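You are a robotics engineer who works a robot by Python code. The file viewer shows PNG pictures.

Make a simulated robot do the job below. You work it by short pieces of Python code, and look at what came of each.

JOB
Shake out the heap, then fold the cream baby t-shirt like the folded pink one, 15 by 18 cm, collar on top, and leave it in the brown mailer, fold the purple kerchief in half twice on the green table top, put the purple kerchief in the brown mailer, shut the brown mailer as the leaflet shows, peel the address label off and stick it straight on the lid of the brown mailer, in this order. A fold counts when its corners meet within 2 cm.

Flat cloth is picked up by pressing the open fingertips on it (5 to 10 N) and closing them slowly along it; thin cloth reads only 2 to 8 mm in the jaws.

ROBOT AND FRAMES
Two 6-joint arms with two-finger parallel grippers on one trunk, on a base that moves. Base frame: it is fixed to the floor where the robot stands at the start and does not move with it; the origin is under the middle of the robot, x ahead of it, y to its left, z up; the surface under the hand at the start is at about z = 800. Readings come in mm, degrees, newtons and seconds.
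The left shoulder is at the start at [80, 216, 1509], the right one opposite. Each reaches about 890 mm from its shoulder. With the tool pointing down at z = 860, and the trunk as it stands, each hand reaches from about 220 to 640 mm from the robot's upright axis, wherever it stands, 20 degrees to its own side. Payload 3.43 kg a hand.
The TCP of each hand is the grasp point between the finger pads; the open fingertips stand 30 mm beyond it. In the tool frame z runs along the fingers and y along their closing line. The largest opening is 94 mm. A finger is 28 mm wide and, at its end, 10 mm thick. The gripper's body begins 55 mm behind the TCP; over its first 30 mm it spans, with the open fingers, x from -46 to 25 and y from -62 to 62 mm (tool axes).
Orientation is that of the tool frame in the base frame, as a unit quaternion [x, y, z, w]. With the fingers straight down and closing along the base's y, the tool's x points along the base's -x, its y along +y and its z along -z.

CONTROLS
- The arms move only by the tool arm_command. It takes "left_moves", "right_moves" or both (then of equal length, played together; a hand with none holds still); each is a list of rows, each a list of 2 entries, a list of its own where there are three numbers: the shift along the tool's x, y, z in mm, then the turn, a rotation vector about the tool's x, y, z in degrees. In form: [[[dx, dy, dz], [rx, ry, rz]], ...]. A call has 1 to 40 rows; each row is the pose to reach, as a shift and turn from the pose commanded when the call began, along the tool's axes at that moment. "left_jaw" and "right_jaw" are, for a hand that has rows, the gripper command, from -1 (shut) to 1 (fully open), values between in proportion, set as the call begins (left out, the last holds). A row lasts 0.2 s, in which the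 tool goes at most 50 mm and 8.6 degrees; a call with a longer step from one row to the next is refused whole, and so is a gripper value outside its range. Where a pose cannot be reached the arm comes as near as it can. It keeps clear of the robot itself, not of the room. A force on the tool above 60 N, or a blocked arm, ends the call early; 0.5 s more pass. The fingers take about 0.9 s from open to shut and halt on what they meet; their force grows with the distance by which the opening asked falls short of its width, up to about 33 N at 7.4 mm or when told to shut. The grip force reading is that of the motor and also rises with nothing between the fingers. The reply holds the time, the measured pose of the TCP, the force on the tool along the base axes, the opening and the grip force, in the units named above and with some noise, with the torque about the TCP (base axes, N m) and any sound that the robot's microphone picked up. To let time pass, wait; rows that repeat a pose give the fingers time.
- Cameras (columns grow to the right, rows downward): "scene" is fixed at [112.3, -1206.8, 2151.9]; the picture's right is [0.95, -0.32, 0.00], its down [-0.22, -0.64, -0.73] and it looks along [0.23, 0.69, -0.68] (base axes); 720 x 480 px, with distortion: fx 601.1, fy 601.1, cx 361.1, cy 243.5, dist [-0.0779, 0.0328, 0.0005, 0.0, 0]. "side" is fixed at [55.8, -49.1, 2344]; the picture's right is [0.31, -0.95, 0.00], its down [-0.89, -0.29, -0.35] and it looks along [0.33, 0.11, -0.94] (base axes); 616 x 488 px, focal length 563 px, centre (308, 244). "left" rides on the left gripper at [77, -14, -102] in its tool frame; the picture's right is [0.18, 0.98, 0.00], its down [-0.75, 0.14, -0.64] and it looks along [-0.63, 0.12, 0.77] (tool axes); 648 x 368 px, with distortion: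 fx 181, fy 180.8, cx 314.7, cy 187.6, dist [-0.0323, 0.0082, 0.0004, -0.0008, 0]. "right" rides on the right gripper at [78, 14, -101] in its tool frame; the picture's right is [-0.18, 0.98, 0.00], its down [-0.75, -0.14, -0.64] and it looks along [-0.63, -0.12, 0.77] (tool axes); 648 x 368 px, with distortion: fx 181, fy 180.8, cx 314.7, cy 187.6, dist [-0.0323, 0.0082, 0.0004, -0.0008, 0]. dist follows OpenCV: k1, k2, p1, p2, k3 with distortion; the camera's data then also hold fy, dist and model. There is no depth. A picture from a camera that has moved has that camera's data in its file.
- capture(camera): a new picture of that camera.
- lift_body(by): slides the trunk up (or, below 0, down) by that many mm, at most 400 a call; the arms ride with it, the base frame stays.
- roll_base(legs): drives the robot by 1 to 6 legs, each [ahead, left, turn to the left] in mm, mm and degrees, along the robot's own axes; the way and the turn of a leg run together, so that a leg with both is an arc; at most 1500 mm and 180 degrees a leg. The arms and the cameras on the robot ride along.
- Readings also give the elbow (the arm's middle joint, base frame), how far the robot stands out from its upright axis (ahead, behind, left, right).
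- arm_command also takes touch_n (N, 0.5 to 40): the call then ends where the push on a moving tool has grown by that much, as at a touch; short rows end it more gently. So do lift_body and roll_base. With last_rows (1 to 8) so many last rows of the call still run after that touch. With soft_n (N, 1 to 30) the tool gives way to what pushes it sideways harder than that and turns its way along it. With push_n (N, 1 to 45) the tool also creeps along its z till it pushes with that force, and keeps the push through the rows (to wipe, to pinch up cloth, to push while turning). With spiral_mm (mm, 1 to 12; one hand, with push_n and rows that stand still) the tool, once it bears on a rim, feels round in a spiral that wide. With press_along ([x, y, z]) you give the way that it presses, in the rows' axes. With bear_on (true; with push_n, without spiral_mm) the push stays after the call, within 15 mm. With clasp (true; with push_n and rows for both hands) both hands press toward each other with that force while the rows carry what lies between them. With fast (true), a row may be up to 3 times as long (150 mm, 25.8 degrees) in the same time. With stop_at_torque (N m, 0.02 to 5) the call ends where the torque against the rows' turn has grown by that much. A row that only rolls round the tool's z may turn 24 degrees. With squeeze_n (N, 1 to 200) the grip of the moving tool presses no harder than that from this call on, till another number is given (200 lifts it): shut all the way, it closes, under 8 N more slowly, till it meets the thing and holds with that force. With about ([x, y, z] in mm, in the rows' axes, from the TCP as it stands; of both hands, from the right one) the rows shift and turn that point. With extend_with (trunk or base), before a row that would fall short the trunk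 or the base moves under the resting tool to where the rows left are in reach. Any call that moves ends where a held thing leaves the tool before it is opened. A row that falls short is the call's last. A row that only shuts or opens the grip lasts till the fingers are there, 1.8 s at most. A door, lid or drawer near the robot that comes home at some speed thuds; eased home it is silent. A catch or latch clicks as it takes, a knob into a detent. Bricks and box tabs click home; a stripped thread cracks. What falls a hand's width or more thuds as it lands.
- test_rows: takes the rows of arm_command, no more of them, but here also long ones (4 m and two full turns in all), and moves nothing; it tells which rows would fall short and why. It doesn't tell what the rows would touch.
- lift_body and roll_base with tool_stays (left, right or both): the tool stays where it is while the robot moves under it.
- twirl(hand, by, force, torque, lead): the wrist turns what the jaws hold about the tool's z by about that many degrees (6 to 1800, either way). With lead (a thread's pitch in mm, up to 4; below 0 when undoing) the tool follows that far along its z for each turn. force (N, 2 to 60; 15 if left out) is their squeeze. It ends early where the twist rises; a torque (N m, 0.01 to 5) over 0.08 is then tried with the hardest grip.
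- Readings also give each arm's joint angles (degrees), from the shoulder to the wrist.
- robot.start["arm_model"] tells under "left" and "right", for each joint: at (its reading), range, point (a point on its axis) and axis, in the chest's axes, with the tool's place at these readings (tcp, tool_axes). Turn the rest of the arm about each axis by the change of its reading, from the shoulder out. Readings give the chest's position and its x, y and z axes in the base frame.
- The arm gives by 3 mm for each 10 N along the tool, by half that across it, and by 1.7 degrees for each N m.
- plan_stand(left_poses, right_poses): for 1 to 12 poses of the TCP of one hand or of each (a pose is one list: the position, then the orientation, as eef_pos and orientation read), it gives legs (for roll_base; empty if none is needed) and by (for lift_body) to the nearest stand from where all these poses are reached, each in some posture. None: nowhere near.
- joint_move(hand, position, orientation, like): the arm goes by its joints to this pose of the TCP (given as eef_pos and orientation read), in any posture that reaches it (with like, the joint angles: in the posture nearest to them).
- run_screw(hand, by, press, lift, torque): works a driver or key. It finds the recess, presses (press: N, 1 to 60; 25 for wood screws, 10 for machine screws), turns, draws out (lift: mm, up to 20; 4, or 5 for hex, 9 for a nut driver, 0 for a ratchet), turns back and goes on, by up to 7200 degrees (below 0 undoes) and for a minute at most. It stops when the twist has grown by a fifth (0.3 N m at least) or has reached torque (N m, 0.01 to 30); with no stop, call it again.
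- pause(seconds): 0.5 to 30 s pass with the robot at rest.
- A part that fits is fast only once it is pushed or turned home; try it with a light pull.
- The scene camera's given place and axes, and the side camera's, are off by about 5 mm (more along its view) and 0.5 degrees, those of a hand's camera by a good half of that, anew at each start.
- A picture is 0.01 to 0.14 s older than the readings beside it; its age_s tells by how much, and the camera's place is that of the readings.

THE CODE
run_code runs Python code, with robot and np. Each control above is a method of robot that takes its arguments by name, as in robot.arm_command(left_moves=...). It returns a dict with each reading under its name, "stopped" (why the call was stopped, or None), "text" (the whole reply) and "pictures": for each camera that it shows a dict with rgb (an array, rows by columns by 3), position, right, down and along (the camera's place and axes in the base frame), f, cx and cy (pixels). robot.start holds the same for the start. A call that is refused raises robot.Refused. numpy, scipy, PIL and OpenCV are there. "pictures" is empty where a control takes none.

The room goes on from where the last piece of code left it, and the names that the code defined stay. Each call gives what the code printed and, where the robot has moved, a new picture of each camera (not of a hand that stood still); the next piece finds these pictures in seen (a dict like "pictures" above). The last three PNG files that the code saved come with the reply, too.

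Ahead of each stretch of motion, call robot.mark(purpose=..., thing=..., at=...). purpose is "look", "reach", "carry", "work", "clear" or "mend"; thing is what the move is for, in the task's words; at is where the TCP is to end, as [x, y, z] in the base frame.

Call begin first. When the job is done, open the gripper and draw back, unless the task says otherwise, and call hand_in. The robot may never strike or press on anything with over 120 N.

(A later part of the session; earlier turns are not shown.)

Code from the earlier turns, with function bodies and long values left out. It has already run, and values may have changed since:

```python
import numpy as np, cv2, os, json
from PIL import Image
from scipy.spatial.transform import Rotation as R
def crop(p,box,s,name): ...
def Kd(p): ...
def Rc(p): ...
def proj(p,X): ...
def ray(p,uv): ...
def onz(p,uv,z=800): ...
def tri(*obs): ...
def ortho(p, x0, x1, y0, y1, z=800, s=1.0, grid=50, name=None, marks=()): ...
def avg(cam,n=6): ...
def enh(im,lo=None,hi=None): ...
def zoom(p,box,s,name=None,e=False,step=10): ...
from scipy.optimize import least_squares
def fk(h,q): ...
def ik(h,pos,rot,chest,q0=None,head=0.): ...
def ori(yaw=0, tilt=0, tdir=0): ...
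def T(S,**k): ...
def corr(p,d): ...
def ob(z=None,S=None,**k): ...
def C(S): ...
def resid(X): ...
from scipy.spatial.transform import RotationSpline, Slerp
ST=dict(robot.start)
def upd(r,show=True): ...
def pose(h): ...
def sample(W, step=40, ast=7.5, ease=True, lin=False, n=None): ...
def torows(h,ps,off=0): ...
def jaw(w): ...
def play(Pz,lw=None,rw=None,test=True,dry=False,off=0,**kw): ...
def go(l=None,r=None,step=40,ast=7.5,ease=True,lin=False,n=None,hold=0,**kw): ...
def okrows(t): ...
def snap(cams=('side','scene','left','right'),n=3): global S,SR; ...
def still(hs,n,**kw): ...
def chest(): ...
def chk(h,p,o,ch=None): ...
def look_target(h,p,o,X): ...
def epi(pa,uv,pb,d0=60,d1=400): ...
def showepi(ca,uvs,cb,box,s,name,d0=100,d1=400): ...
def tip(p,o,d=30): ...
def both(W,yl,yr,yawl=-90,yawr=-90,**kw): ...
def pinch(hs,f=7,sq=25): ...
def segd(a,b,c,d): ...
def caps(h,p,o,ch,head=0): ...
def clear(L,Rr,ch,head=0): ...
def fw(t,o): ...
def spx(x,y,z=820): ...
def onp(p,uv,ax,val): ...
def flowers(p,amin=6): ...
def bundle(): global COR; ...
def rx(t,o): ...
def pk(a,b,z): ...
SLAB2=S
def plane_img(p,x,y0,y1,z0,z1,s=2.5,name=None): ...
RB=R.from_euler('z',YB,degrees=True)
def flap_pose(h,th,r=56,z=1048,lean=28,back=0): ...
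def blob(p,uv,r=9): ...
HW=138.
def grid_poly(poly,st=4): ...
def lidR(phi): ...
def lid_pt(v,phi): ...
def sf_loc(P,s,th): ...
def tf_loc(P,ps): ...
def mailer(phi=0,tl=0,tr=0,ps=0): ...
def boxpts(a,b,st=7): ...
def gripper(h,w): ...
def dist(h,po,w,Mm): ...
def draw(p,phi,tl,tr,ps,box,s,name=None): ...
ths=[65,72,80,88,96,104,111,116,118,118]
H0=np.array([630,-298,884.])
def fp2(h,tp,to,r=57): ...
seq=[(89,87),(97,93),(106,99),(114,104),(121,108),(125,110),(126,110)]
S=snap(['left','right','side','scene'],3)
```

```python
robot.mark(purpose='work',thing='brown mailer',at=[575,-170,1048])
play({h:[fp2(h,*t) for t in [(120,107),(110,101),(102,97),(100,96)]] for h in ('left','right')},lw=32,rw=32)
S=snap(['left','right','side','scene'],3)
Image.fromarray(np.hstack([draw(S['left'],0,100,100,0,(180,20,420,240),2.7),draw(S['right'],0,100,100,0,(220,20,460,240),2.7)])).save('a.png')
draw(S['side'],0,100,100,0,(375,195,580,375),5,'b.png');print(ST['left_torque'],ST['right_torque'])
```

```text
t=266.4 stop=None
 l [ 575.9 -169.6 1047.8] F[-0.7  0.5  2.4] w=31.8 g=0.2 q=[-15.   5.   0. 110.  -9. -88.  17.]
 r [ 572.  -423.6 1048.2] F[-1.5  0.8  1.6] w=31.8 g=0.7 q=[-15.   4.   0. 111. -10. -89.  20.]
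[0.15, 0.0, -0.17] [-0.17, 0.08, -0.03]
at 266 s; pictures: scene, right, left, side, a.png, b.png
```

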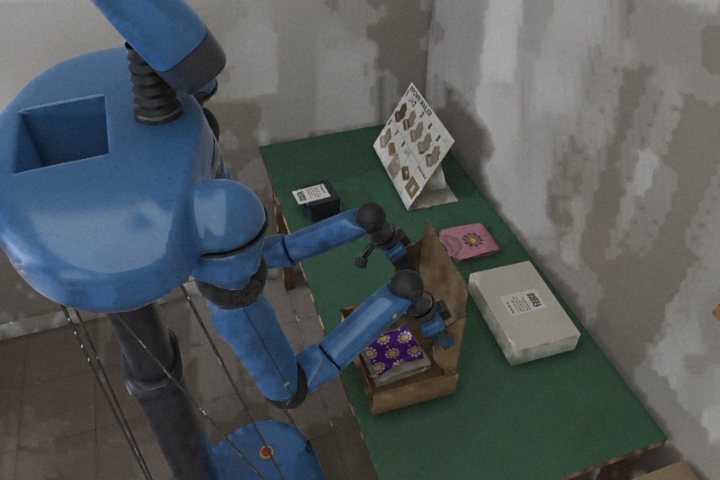

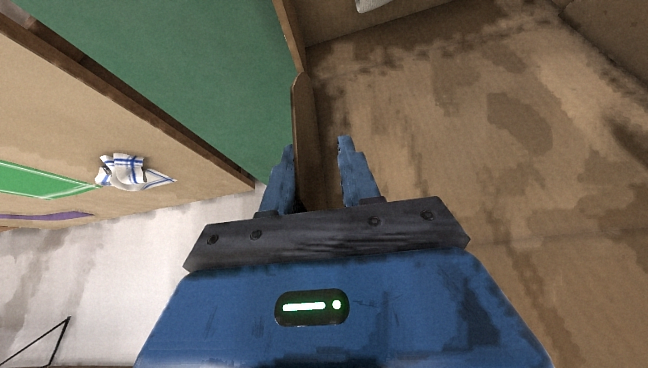

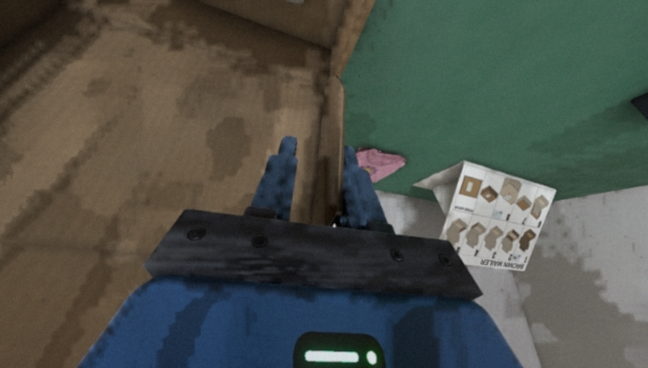

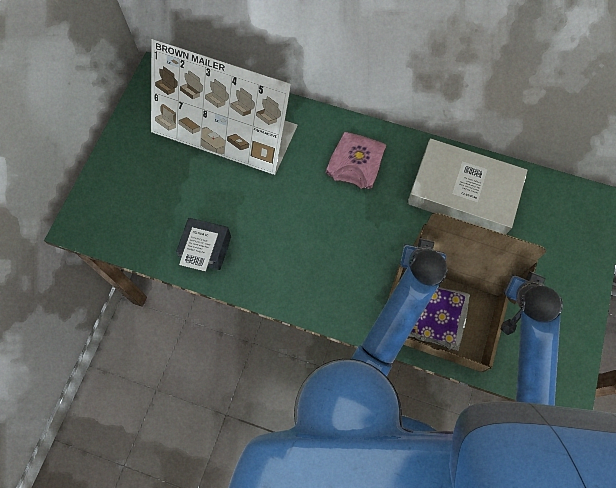

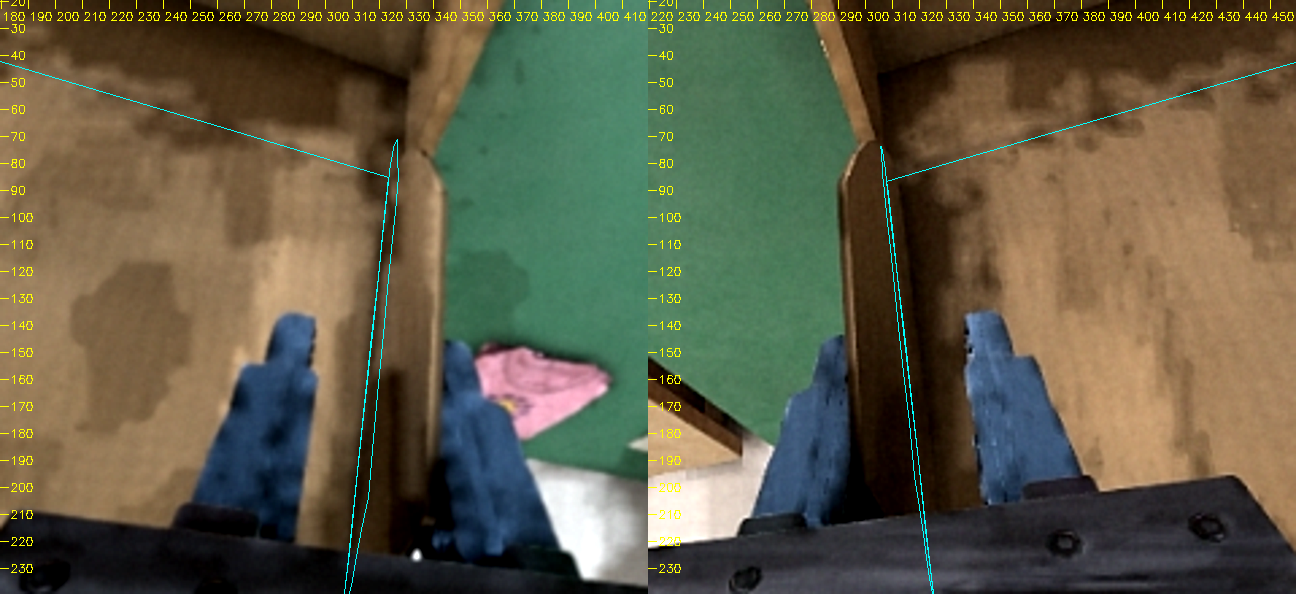

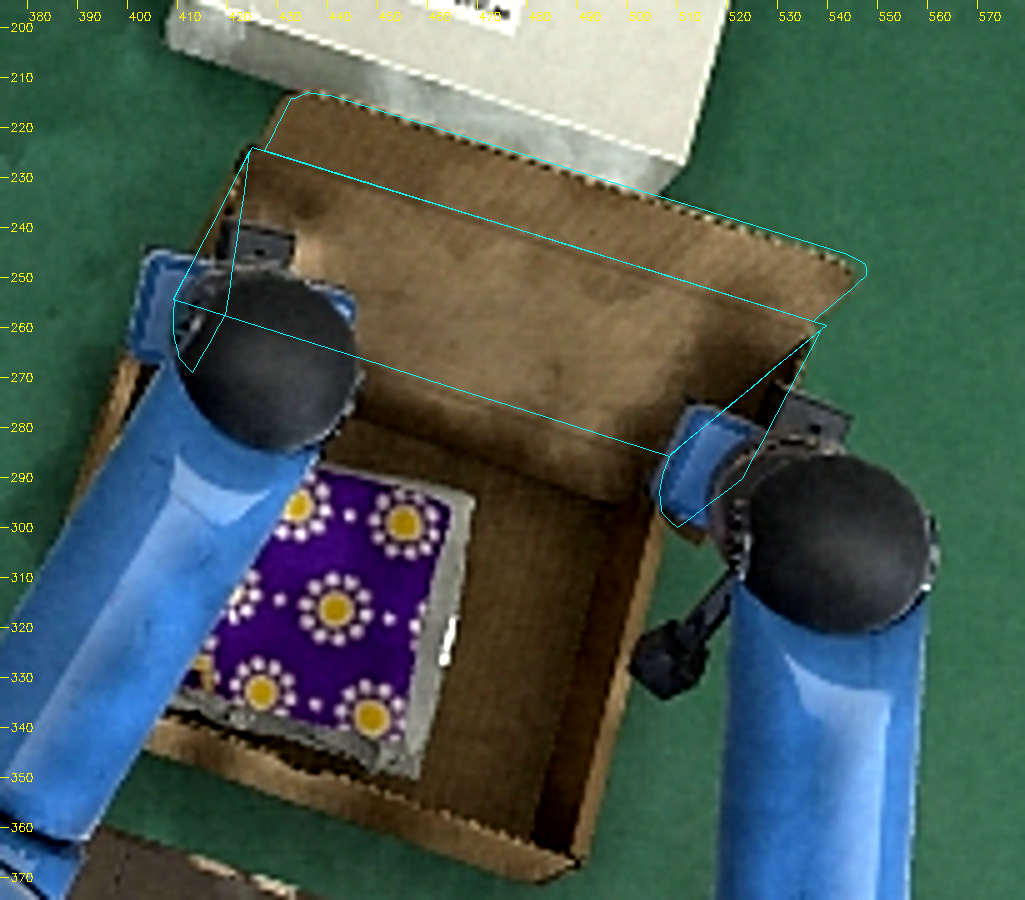

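```python
robot.mark(purpose='clear',thing='brown mailer',at=[575,-170,1048])
still(['left','right'],2,lw=52,rw=52)
S=snap(['left','right','side'],4)
for th in (80,):
    Image.fromarray(np.hstack([draw(S['left'],0,th,th,0,(260,20,400,240),4.2),draw(S['right'],0,th,th,0,(240,20,380,240),4.2)])).save('a.png')
```

```text
t=267.6 stop=None
 l [ 576.2 -169.6 1047.4] F[-0.4  0.3  2.1] w=52.1 g=0.0 q=[-15.   5.   0. 109.  -9. -88.  17.]
 r [ 572.2 -423.8 1047.8] F[-1.7  0.9  1.2] w=51.8 g=0.5 q=[-15.   4.   0. 111. -10. -89.  20.]
at 268 s; pictures: scene, right, left, side, a.png
```

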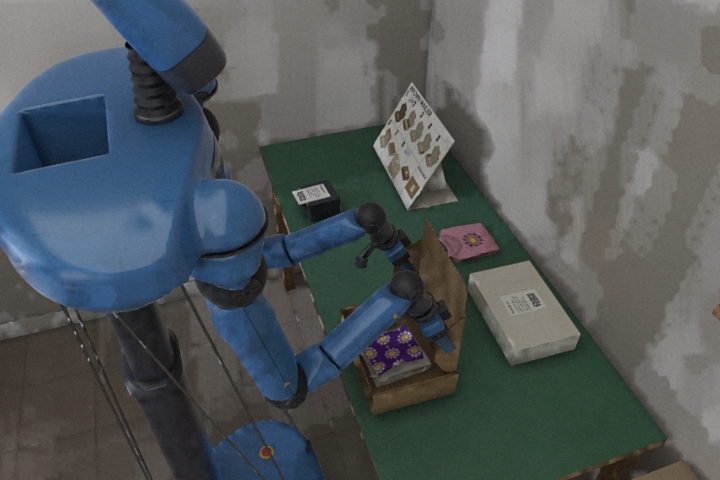

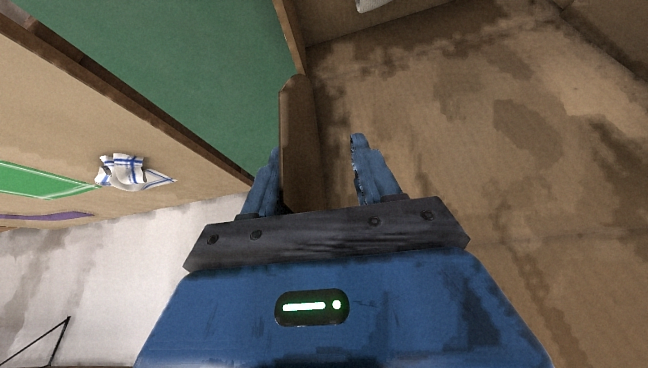

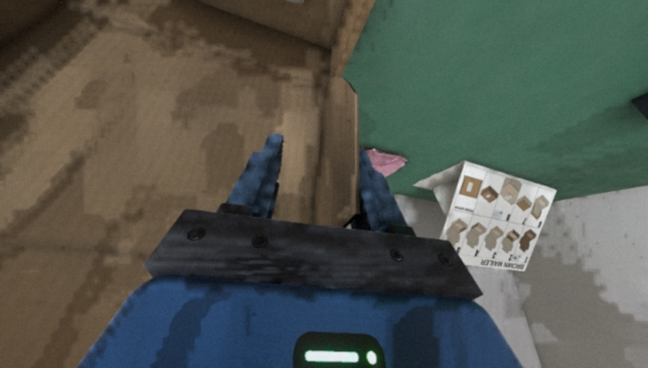

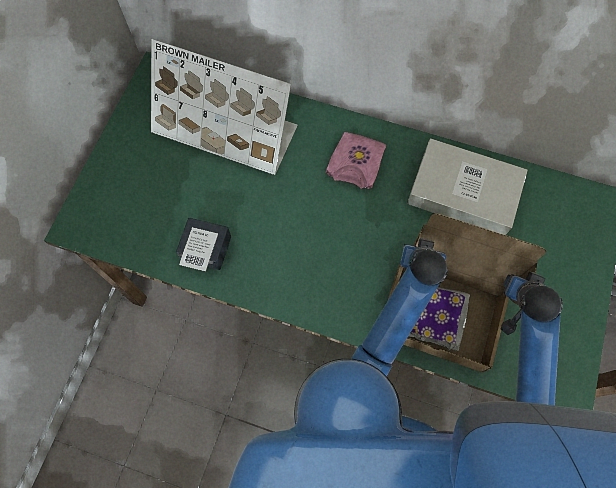

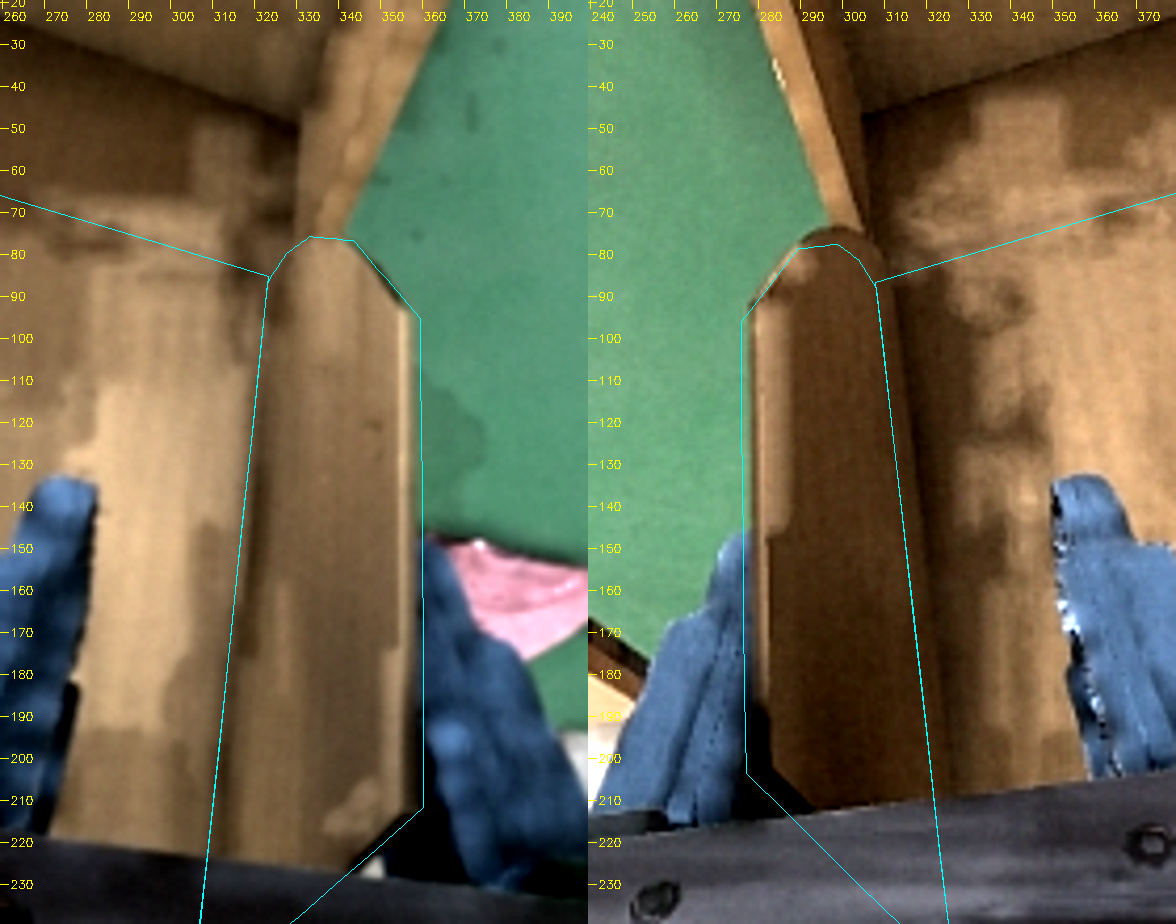

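```python
still(['left','right'],2,lw=90,rw=90)
S=snap(['left','right','side'],4)
for th in (70,):
    Image.fromarray(np.hstack([draw(S['left'],0,th,th,0,(290,20,430,240),4.2),draw(S['right'],0,th,th,0,(210,20,350,240),4.2)])).save('a.png')
```

```text
t=268.8 stop=None
 l [ 576.4 -169.6 1048.1] F[-1.1  0.1  1.7] w=89.9 g=0.4 q=[-15.   5.   0. 110.  -9. -88.  17.]
 r [ 571.9 -423.5 1047.9] F[-2.  -0.4  0.3] w=89.9 g=0.6 q=[-15.   4.   0. 111. -10. -89.  21.]
at 269 s; pictures: scene, right, left, side, a.png
```

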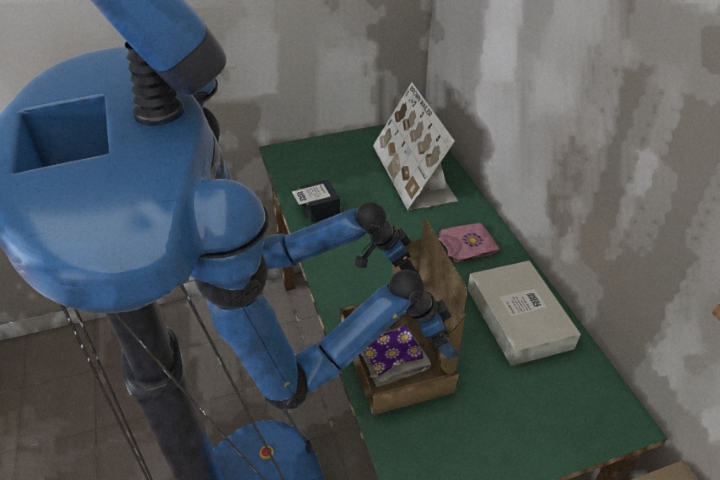

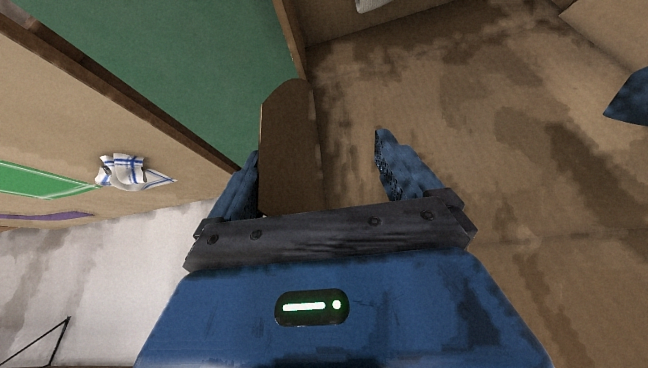

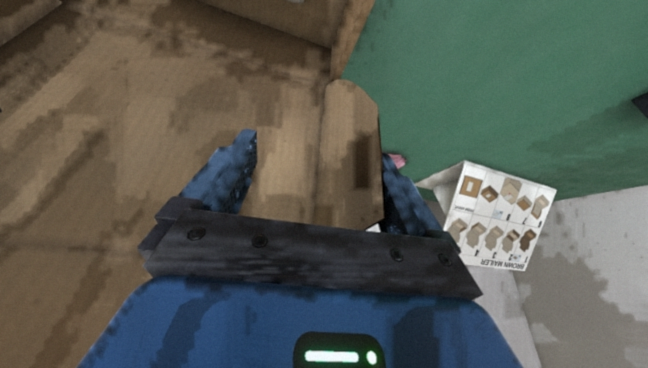

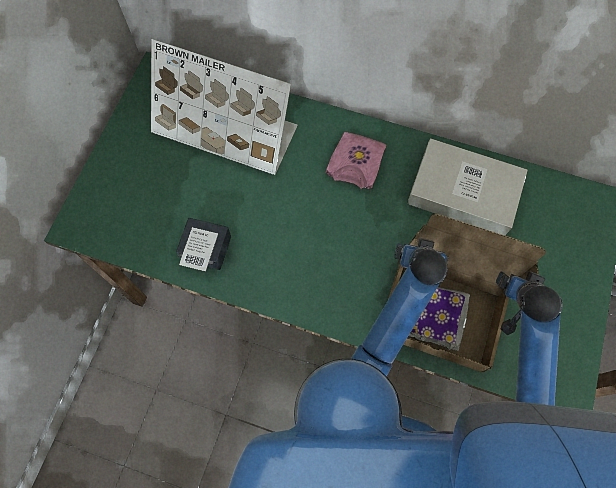

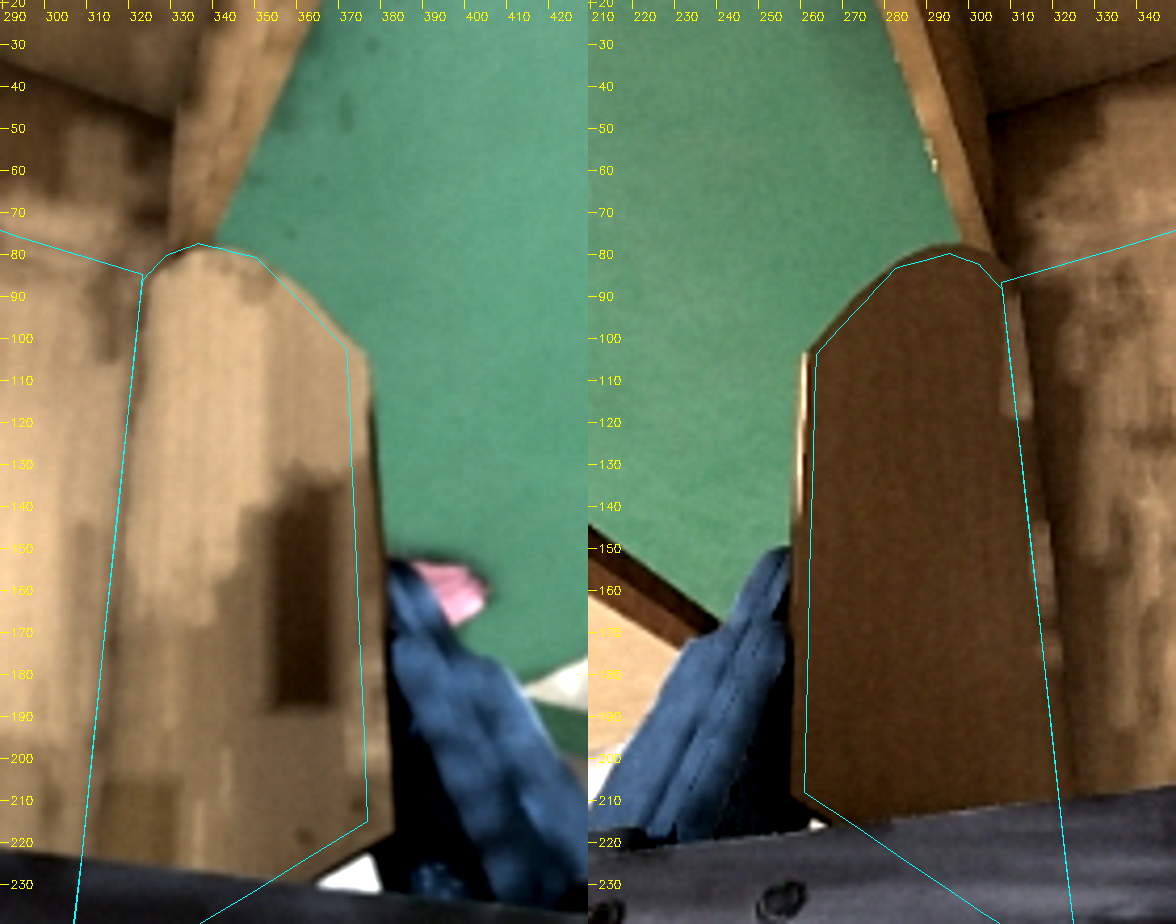

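```python
def tuck_pose(ps,t,W=22,y=-22,phi=0,gap=0,along=0):
    # flap's free edge rests on the upper finger's inner face, 33 mm behind the fingertips
    o=RB*ori(90,t,0); zt=o.apply([0,0,1]); up=RB.apply([np.cos(np.radians(t)),0,np.sin(np.radians(t))])
    E=lid_pt(tf_loc([(y,77)],ps)[0],phi)
    return (E-up*(W/2-1.5-gap)+zt*(3+along),o)
def strad(h,phi,yin=13,W=56,lean=62,hh=165,xr=5):
    s=1 if h=='left' else -1
    o=lidR(phi)*ori(-90*s,lean,-90*s)
    c=np.array([xr-W/2,s*(HW-yin+14*np.cos(np.radians(lean))),hh])
    return tip(lid_pt(c,phi),o)
ch=chest()
for ps,t in ((0,35),(20,55),(50,82),(80,98),(115,113)):
    po=tuck_pose(ps,t); q,e,pt=ik('right',*po,ch,[-10,0,0,120,0,-80,-80]); print(ps,t,po[0].round(),q.round(),round(e),pt[3].round(),dist('right',po,22,mailer(0,60,60,ps)))
for phi in (0,20,40,58):
    po=strad('left',phi); q,e,pt=ik('left',*po,ch,[10,20,0,90,50,-90,-90]); print(phi,po[0].round(),q.round(),round(e),pt[3].round(),pt[5].round(),dist('left',po,56,mailer(phi,103,103,55)))
```

```text
0 35 [ 624. -320. 1171.] [-28.  21.   0. 109. -16. -98. -68.] 0 [ 269. -442. 1164.] fing-tuck 2 fing-lid 33 body-tuck 52
20 55 [ 600. -320. 1165.] [-33.   8.   0. 116. -28. -76. -62.] 0 [ 195. -471. 1135.] fing-tuck 2 fing-lid 33 body-tuck 52
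50 82 [ 572. -319. 1142.] [-39.  -6.   0. 110. -63. -46. -30.] 0 [ 125. -517. 1125.] fing-tuck 2 fing-lid 34 body-tuck 52
80 98 [ 558. -319. 1106.] [ -41.   -7.    0.   95. -104.  -43.   11.] 0 [ 117. -524. 1125.] fing-tuck 2 fing-lid 39 body-tuck 52
115 113 [ 566. -319. 1062.] [ -38.    0.    0.   69.   44.   58. -135.] 0 [ 155. -493. 1127.] fing-tuck 0 fing-lid 28 body-tuck 52
0 [ 609. -140. 1063.] [  15.   25.    0.   69.   62. -105.  -94.] 0 [ 303.  -39. 1176.] [ 612.   41. 1159.] fing-L 1 fing-lid 5 fing-tuck 33
20 [ 550. -139. 1044.] [  18.   10.    0.   86.   64. -100. -111.] 0 [ 216.  -56. 1138.] [ 520.   43. 1135.] fing-L 1 fing-lid 5 fing-tuck 33
40 [ 500. -138. 1006.] [  22.   -2.    0.   90.   69.  -94. -137.] 0 [ 148.  -76. 1126.] [ 441.   44. 1080.] fing-L 1 fing-lid 5 fing-tuck 33
58 [ 468. -137.  959.] [  26.   -6.    0.   82.   75.  -89. -166.] 0 [ 122.  -87. 1125.] [ 390.   45. 1010.] fing-L 1 fing-lid 5 fing-tuck 33
at 269 s; pictures: none, as the robot has not moved
```

```python
pl,ol=pose('left'); pr,orr=pose('right')
def mid(o1,o2,f): return Slerp([0,1],R.concatenate([o1,o2]))(f)
preL=strad('left',0,yin=-85); preR=tip((H0[0]+6,-348,1173),RB*ori(90,42,0))
Wl=[(pl+[-62,4,6],ol),(np.array([515,-75,1070.]),mid(ol,preL[1],.5)),(np.array([560,-42,1066.]),mid(ol,preL[1],.85)),preL]
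Wr=[(pr+[-62,-4,10],orr),(np.array([510,-390,1140.]),mid(orr,preR[1],.5)),(np.array([555,-355,1190.]),mid(orr,preR[1],.85)),preR]
Pz=sample({'left':[pose('left')]+Wl,'right':[pose('right')]+Wr},ast=8)
Ms=[mailer(0,t,t,0) for t in (66,45)]
for a,b in zip(Pz['left'],Pz['right']): print(a[0].round(),dist('left',a,56,Ms[0])[:11],dist('left',a,56,Ms[1])[:11],'|',b[0].round(),dist('right',b,56,Ms[0])[:26],clear(a,b,chest()))
play(Pz,dry=True);
```

```text
[ 558. -169. 1050.] fing-L 1 bo fing-L 16 f | [ 553. -425. 1050.] fing-R 1 body-R 43 fing-li clr 101 (3, 3) err 0/0 j4 114/114
[ 521. -167. 1053.] fing-L 21 b fing-L 42 b | [ 516. -427. 1055.] fing-R 21 body-R 65 fing-l clr 106 (3, 3) err 0/0 j4 120/121
[ 514. -160. 1057.] fing-L 23 b fing-L 42 b | [ 510. -427. 1065.] fing-R 24 body-R 77 fing-l clr 115 (3, 3) err 0/0 j4 123/123
[ 514. -149. 1060.] fing-L 20 b fing-L 35 b | [ 510. -423. 1076.] fing-R 20 body-R 88 fing-l clr 128 (3, 3) err 0/0 j4 124/124
[ 515. -134. 1063.] fing-L 21 b fing-L 29 b | [ 510. -418. 1089.] fing-R 22 fing-lid 86 fing clr 145 (3, 3) err 0/0 j4 125/126
[ 515. -117. 1066.] fing-L 29 b fing-L 28 b | [ 510. -411. 1102.] fing-R 34 fing-lid 81 fing clr 165 (3, 3) err 0/0 j4 124/127
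[ 515. -100. 1068.] fing-L 39 b fing-L 31 b | [ 510. -403. 1116.] fing-R 46 fing-tuck 77 fin clr 185 (3, 3) err 0/0 j4 122/128
[ 515.  -85. 1070.] fing-L 44 b fing-L 36 b | [ 510. -396. 1130.] fing-R 59 fing-tuck 75 fin clr 204 (3, 3) err 0/0 j4 119/129
[ 515.  -74. 1070.] fing-L 50 b fing-L 39 b | [ 510. -389. 1142.] fing-R 72 fing-tuck 72 fin clr 221 (3, 3) err 0/0 j4 115/130
[ 519.  -64. 1070.] fing-L 54 f fing-L 41 b | [ 514. -381. 1154.] fing-tuck 67 fing-R 84 fin clr 237 (3, 3) err 0/0 j4 110/131
[ 527.  -55. 1069.] fing-L 56 f fing-L 41 b | [ 522. -373. 1167.] fing-tuck 58 fing-lid 88 f clr 253 (3, 3) err 0/0 j4 104/131
[ 539.  -47. 1068.] fing-L 56 f fing-L 41 f | [ 533. -365. 1179.] fing-tuck 46 fing-lid 90 f clr 269 (3, 3) err 0/0 j4 97/129
[ 553.  -43. 1067.] fing-L 56 f fing-L 41 f | [ 547. -358. 1187.] fing-tuck 34 fing-lid 90 f clr 274 (0, 1) err 0/0 j4 89/128
[ 569.  -42. 1065.] fing-L 53 f fing-L 43 f | [ 565. -353. 1192.] fing-tuck 21 fing-lid 81 b clr 277 (0, 1) err 0/0 j4 79/125
[ 596.  -42. 1064.] fing-L 53 f fing-L 33 f | [ 598. -349. 1195.] fing-tuck 14 fing-lid 60 b clr 284 (0, 1) err 0/0 j4 66/120
[ 611.  -42. 1063.] fing-L 55 f fing-L 33 f | [ 616. -348. 1195.] fing-tuck 14 fing-lid 50 b clr 288 (0, 1) err 0/0 j4 57/117
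16 rows every row is in reach
at 269 s; pictures: scene, side
```

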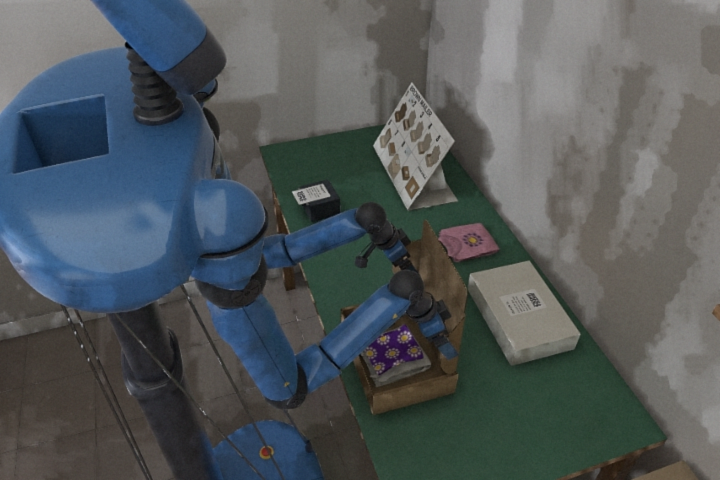

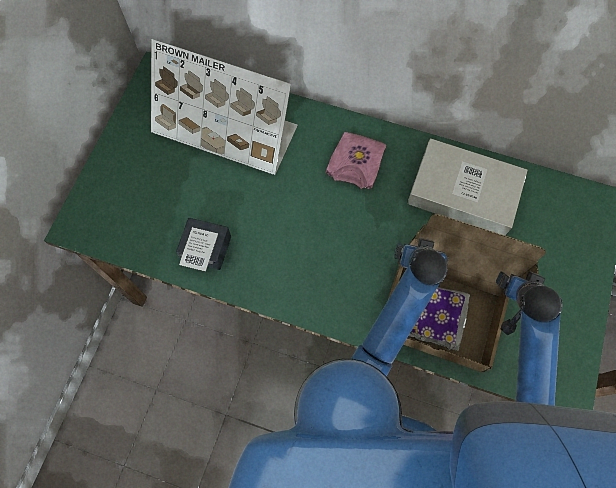

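```python
robot.mark(purpose='reach',thing='brown mailer',at=[616,-348,1195])
play(Pz,lw=56,rw=56)
S=snap(['left','right','side','scene'],4)
Image.fromarray(np.hstack([draw(S['left'],0,55,55,0,(180,20,460,260),2.4),draw(S['right'],0,55,55,0,(180,20,460,260),2.4)])).save('a.png')
draw(S['side'],0,55,55,0,(375,195,580,375),5,'b.png');draw(S['scene'],0,55,55,0,(380,200,520,400),5,'c.png');
```

```text
t=273.2 stop=None
 l [ 611.   -40.9 1062.4] F[-3.9 -2.1 -0.1] w=56.0 g=0.1 q=[  23.   33.    0.   56.   59. -112. -104.]
 r [ 616.9 -346.8 1194.4] F[-0.9  0.4  0.1] w=56.0 g=0.0 q=[-25.  16.   0. 118. -18. -95. -71.]
at 273 s; pictures: scene, right, left, side, a.png, b.png, c.png
```

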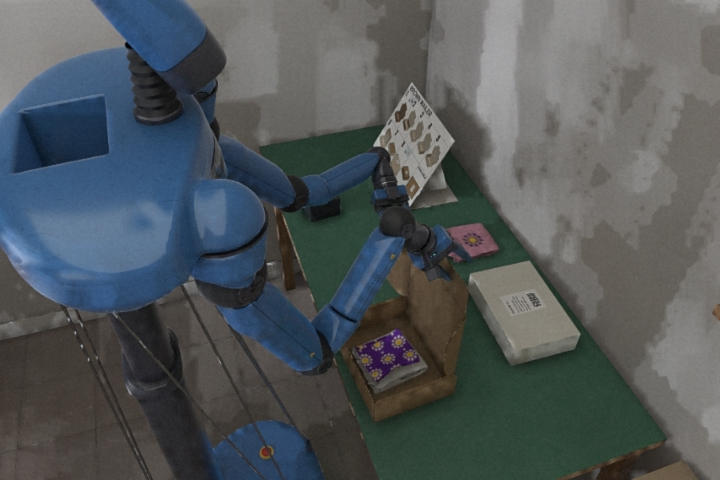

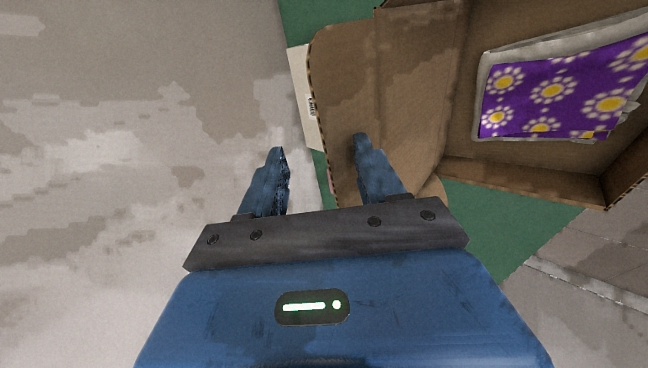

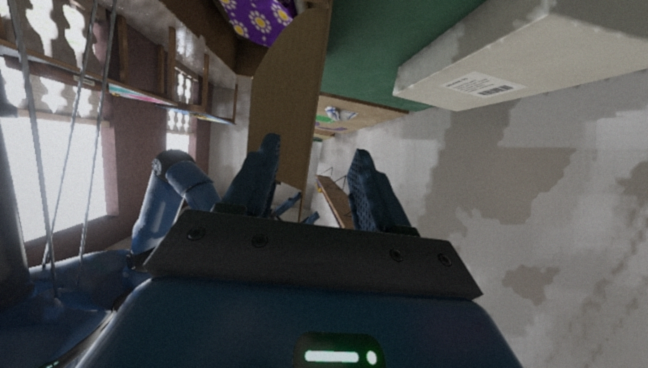

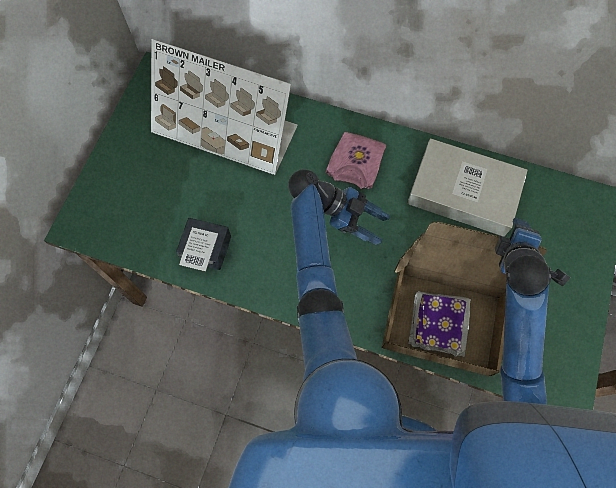

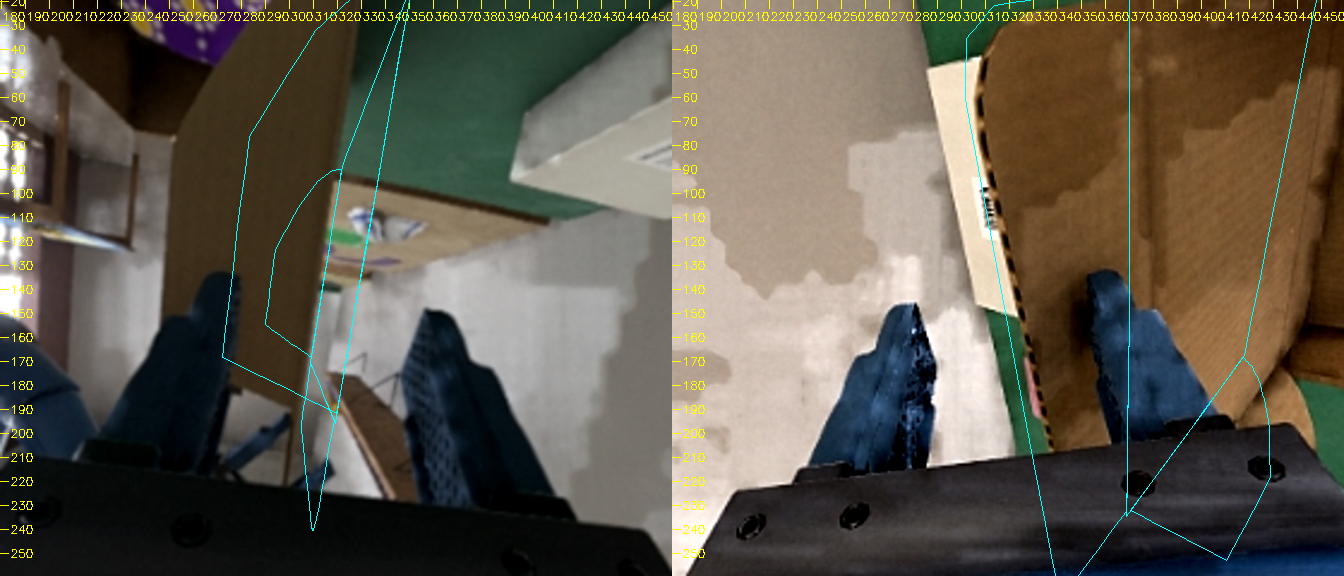

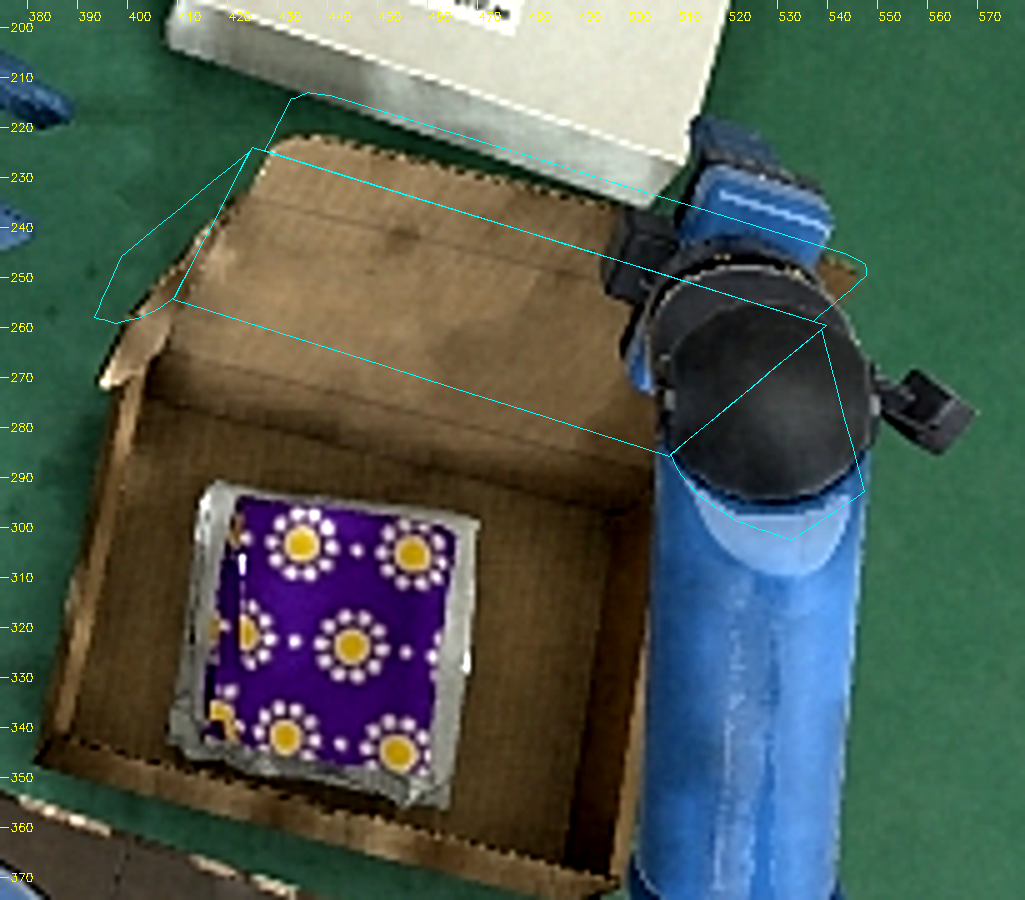

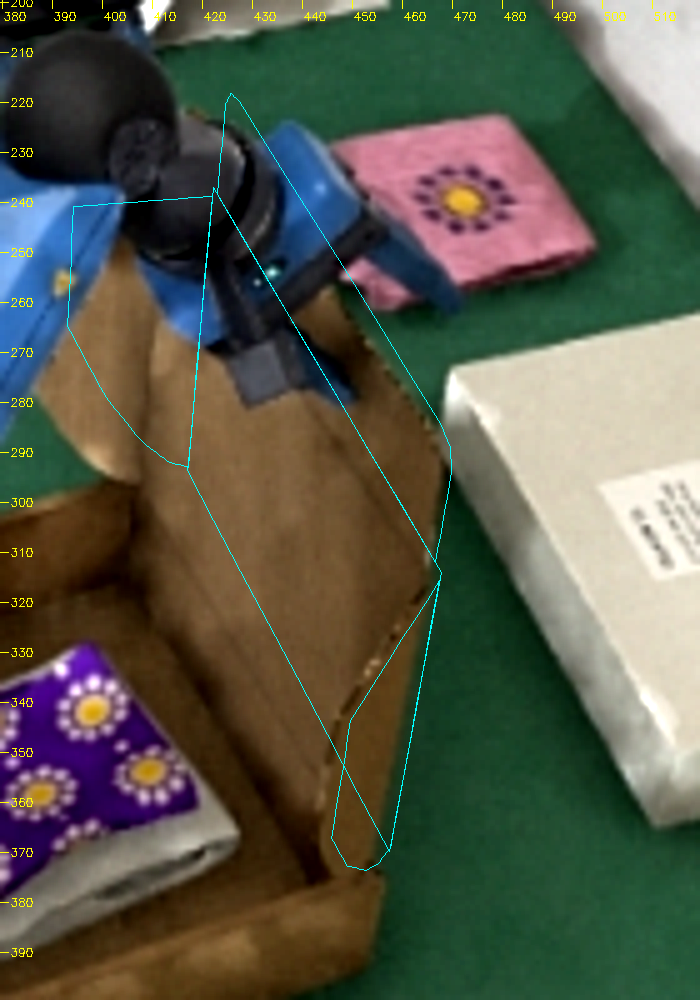

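```python
zoom(S['right'],(290,0,648,230),3.7,'a.png',True,20)
zoom(S['scene'],(335,235,475,430),6,'b.png',True)
zoom(S['left'],(200,0,380,220),4.5,'c.png',True);
```

```text
at 273 s; pictures: a.png, b.png, c.png
```

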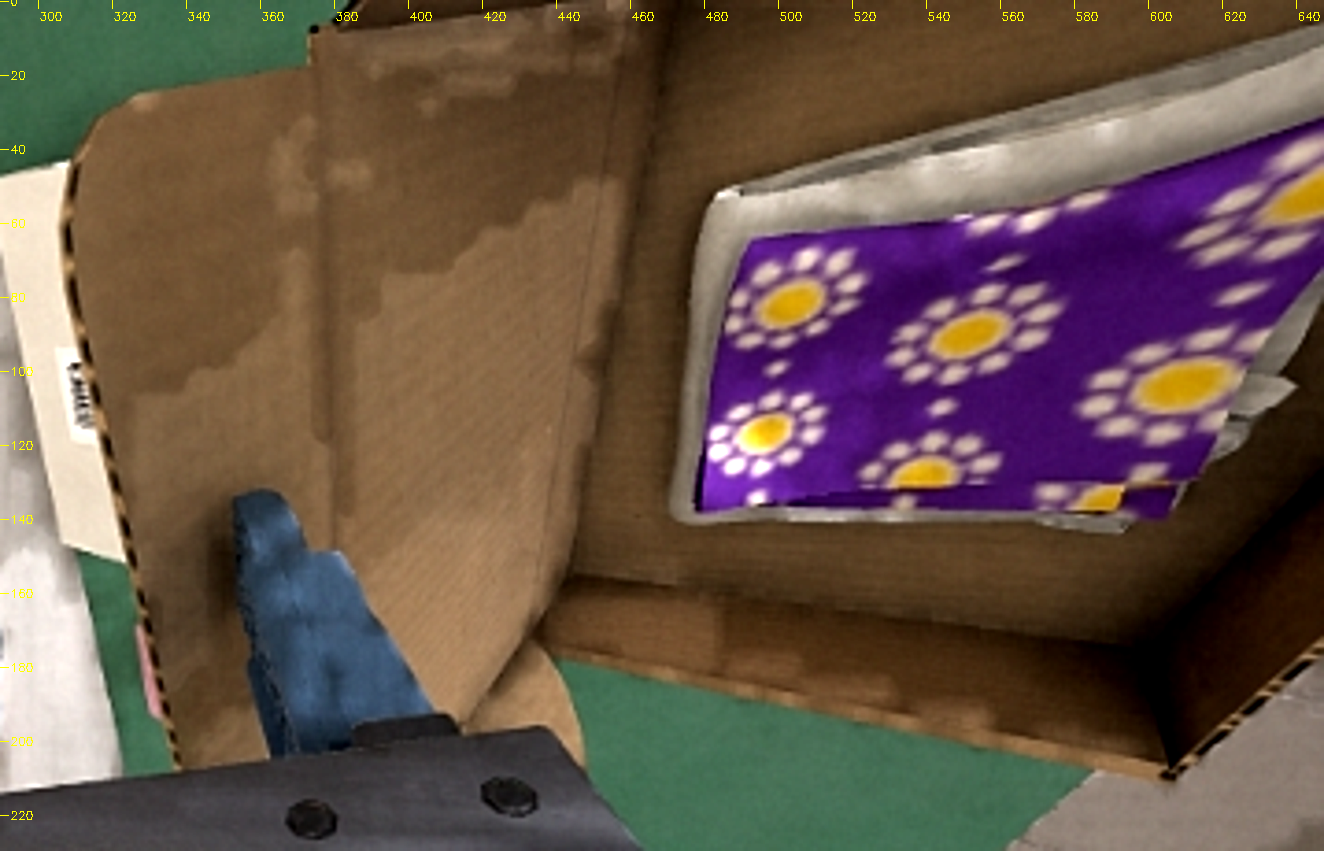

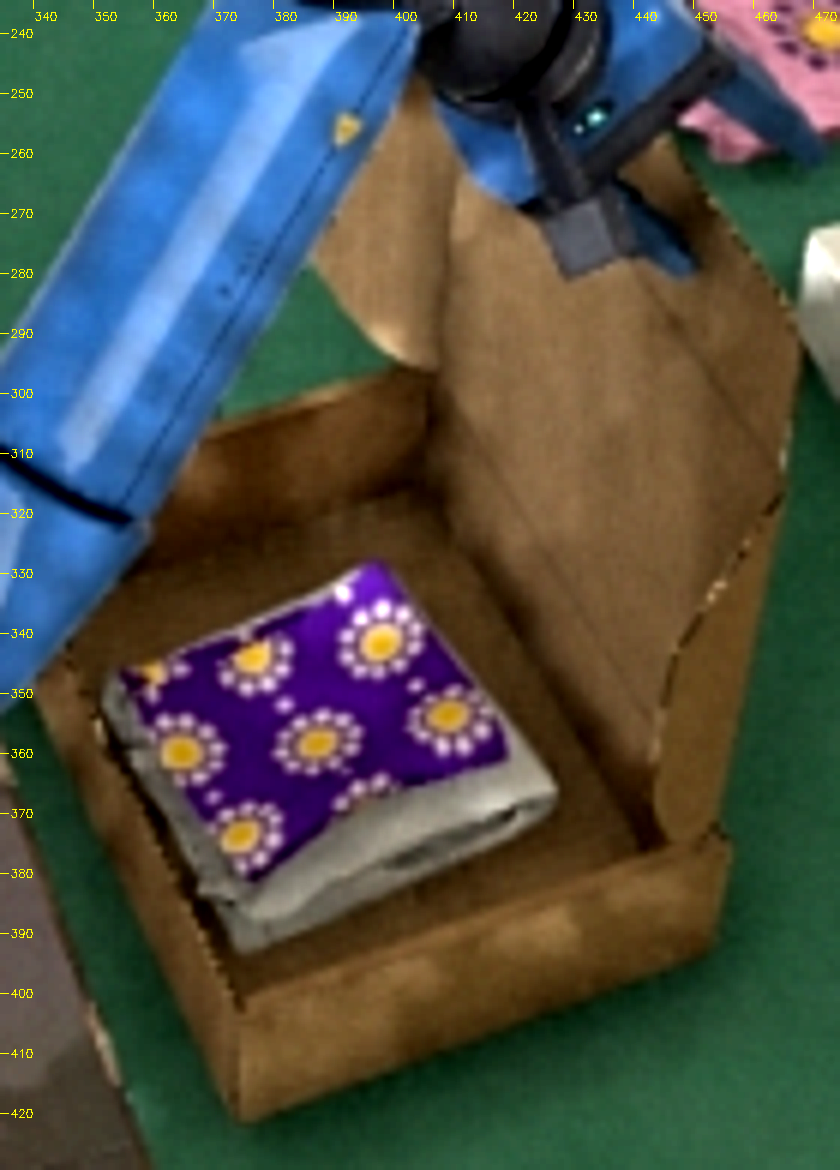

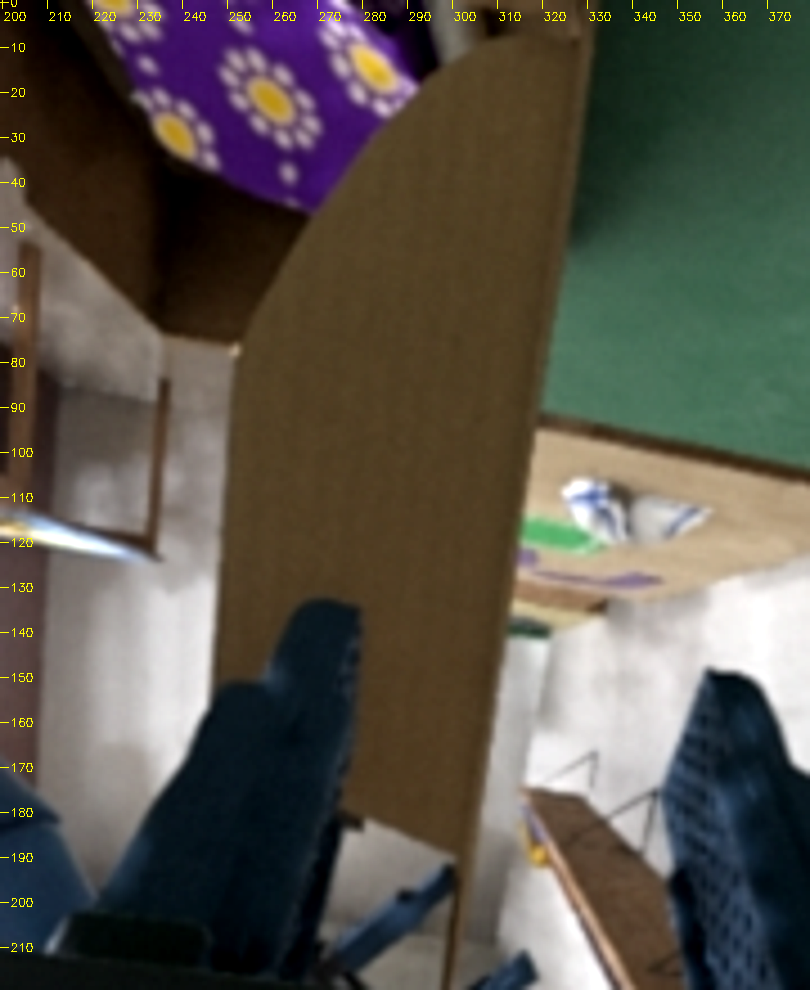

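```python
def feat(n,v):
    x,y,ya,phi,tl,tr,ps=v; Rb=R.from_euler('z',ya,degrees=True); Rl=Rb*R.from_euler('y',-phi,degrees=True); H=np.array([x,y,884.])
    k,*a=n
    if k=='box': return H+Rb.apply(a)
    if k=='lid': return H+Rl.apply([0,a[0],a[1]])
    if k=='L': return H+Rl.apply(sf_loc([a],1,tl)[0])
    if k=='R': return H+Rl.apply(sf_loc([a],-1,tr)[0])
    if k=='T': return H+Rl.apply(tf_loc([a],ps)[0])
def fit(obs,v0,free,S):
    v0=np.array(v0,float)
    def f(x):
        v=v0.copy(); v[free]=x
        return np.concatenate([proj(S[c],feat(n,v))-uv for c,n,uv in obs])
    r=least_squares(f,v0[free],loss='soft_l1'); v=v0.copy(); v[free]=r.x
    print(v.round(1),np.linalg.norm(r.fun.reshape(-1,2),axis=1).round(1)); return v
def setbox(v):
    global H0,RB
    H0=np.array([v[0],v[1],884.]); RB=R.from_euler('z',v[2],degrees=True)
# box corners from the first measurement, in box coordinates
R0=R.from_euler('z',-0.9,degrees=True).inv()
print(R0.apply(np.array([416.4,-445.3,886.7])-[641.4,-299,884]),R0.apply(np.array([415.8,-444.5,799.5])-[641.4,-299,884]),R0.apply(onz(SLAB2['side'],np.array([380.5,332.5]),800)-[641.4,-299,884]))
FRb=('box',-223.5,-149,-84); FRt=('box',-223.5,-149,1); FLb=('box',-223.5,149,-84); FLt=('box',-223.5,149,1)
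obs=[('scene',FRb,(375,421.5)),('scene',FRt,(374.5,402.5)),('side',FLb,(381.5,347)),('right',FLt,(605.5,210.5)),('right',('lid',-138,218),(373.5,8)),('right',('T',-132,0),(373.5,18)),
('scene',('R',0,212),(464.5,316.5)),('scene',('R',74,185),(447,342)),('left',('L',74,95),(251.5,77)),('left',('L',0,212),(302,190)),('side',('L',74,95),(395,271)),('side',('T',116,77),(433,221.7))]
v=fit(obs,[610,-305,5,0,60,60,0],[0,1,2,3,4,5,6],S); setbox(v)
draw(S['side'],*v[3:],(375,195,580,385),5,'b.png');Image.fromarray(np.hstack([draw(S['left'],*v[3:],(180,0,460,260),2.4),draw(S['right'],*v[3:],(220,0,500,260),2.4)])).save('a.png')
```

```text
[-222.67426179 -149.81609773    2.7       ] [-223.28675362 -149.02562081  -84.5       ] [-225.29358241  147.70464371  -84.        ]
[ 612.9 -295.4    3.4   -1.2   64.7   61.2    1.5] [0.7 1.  0.4 1.  0.7 0.4 2.1 0.  1.  1.  0.5 4.8]
at 273 s; pictures: b.png, a.png
```

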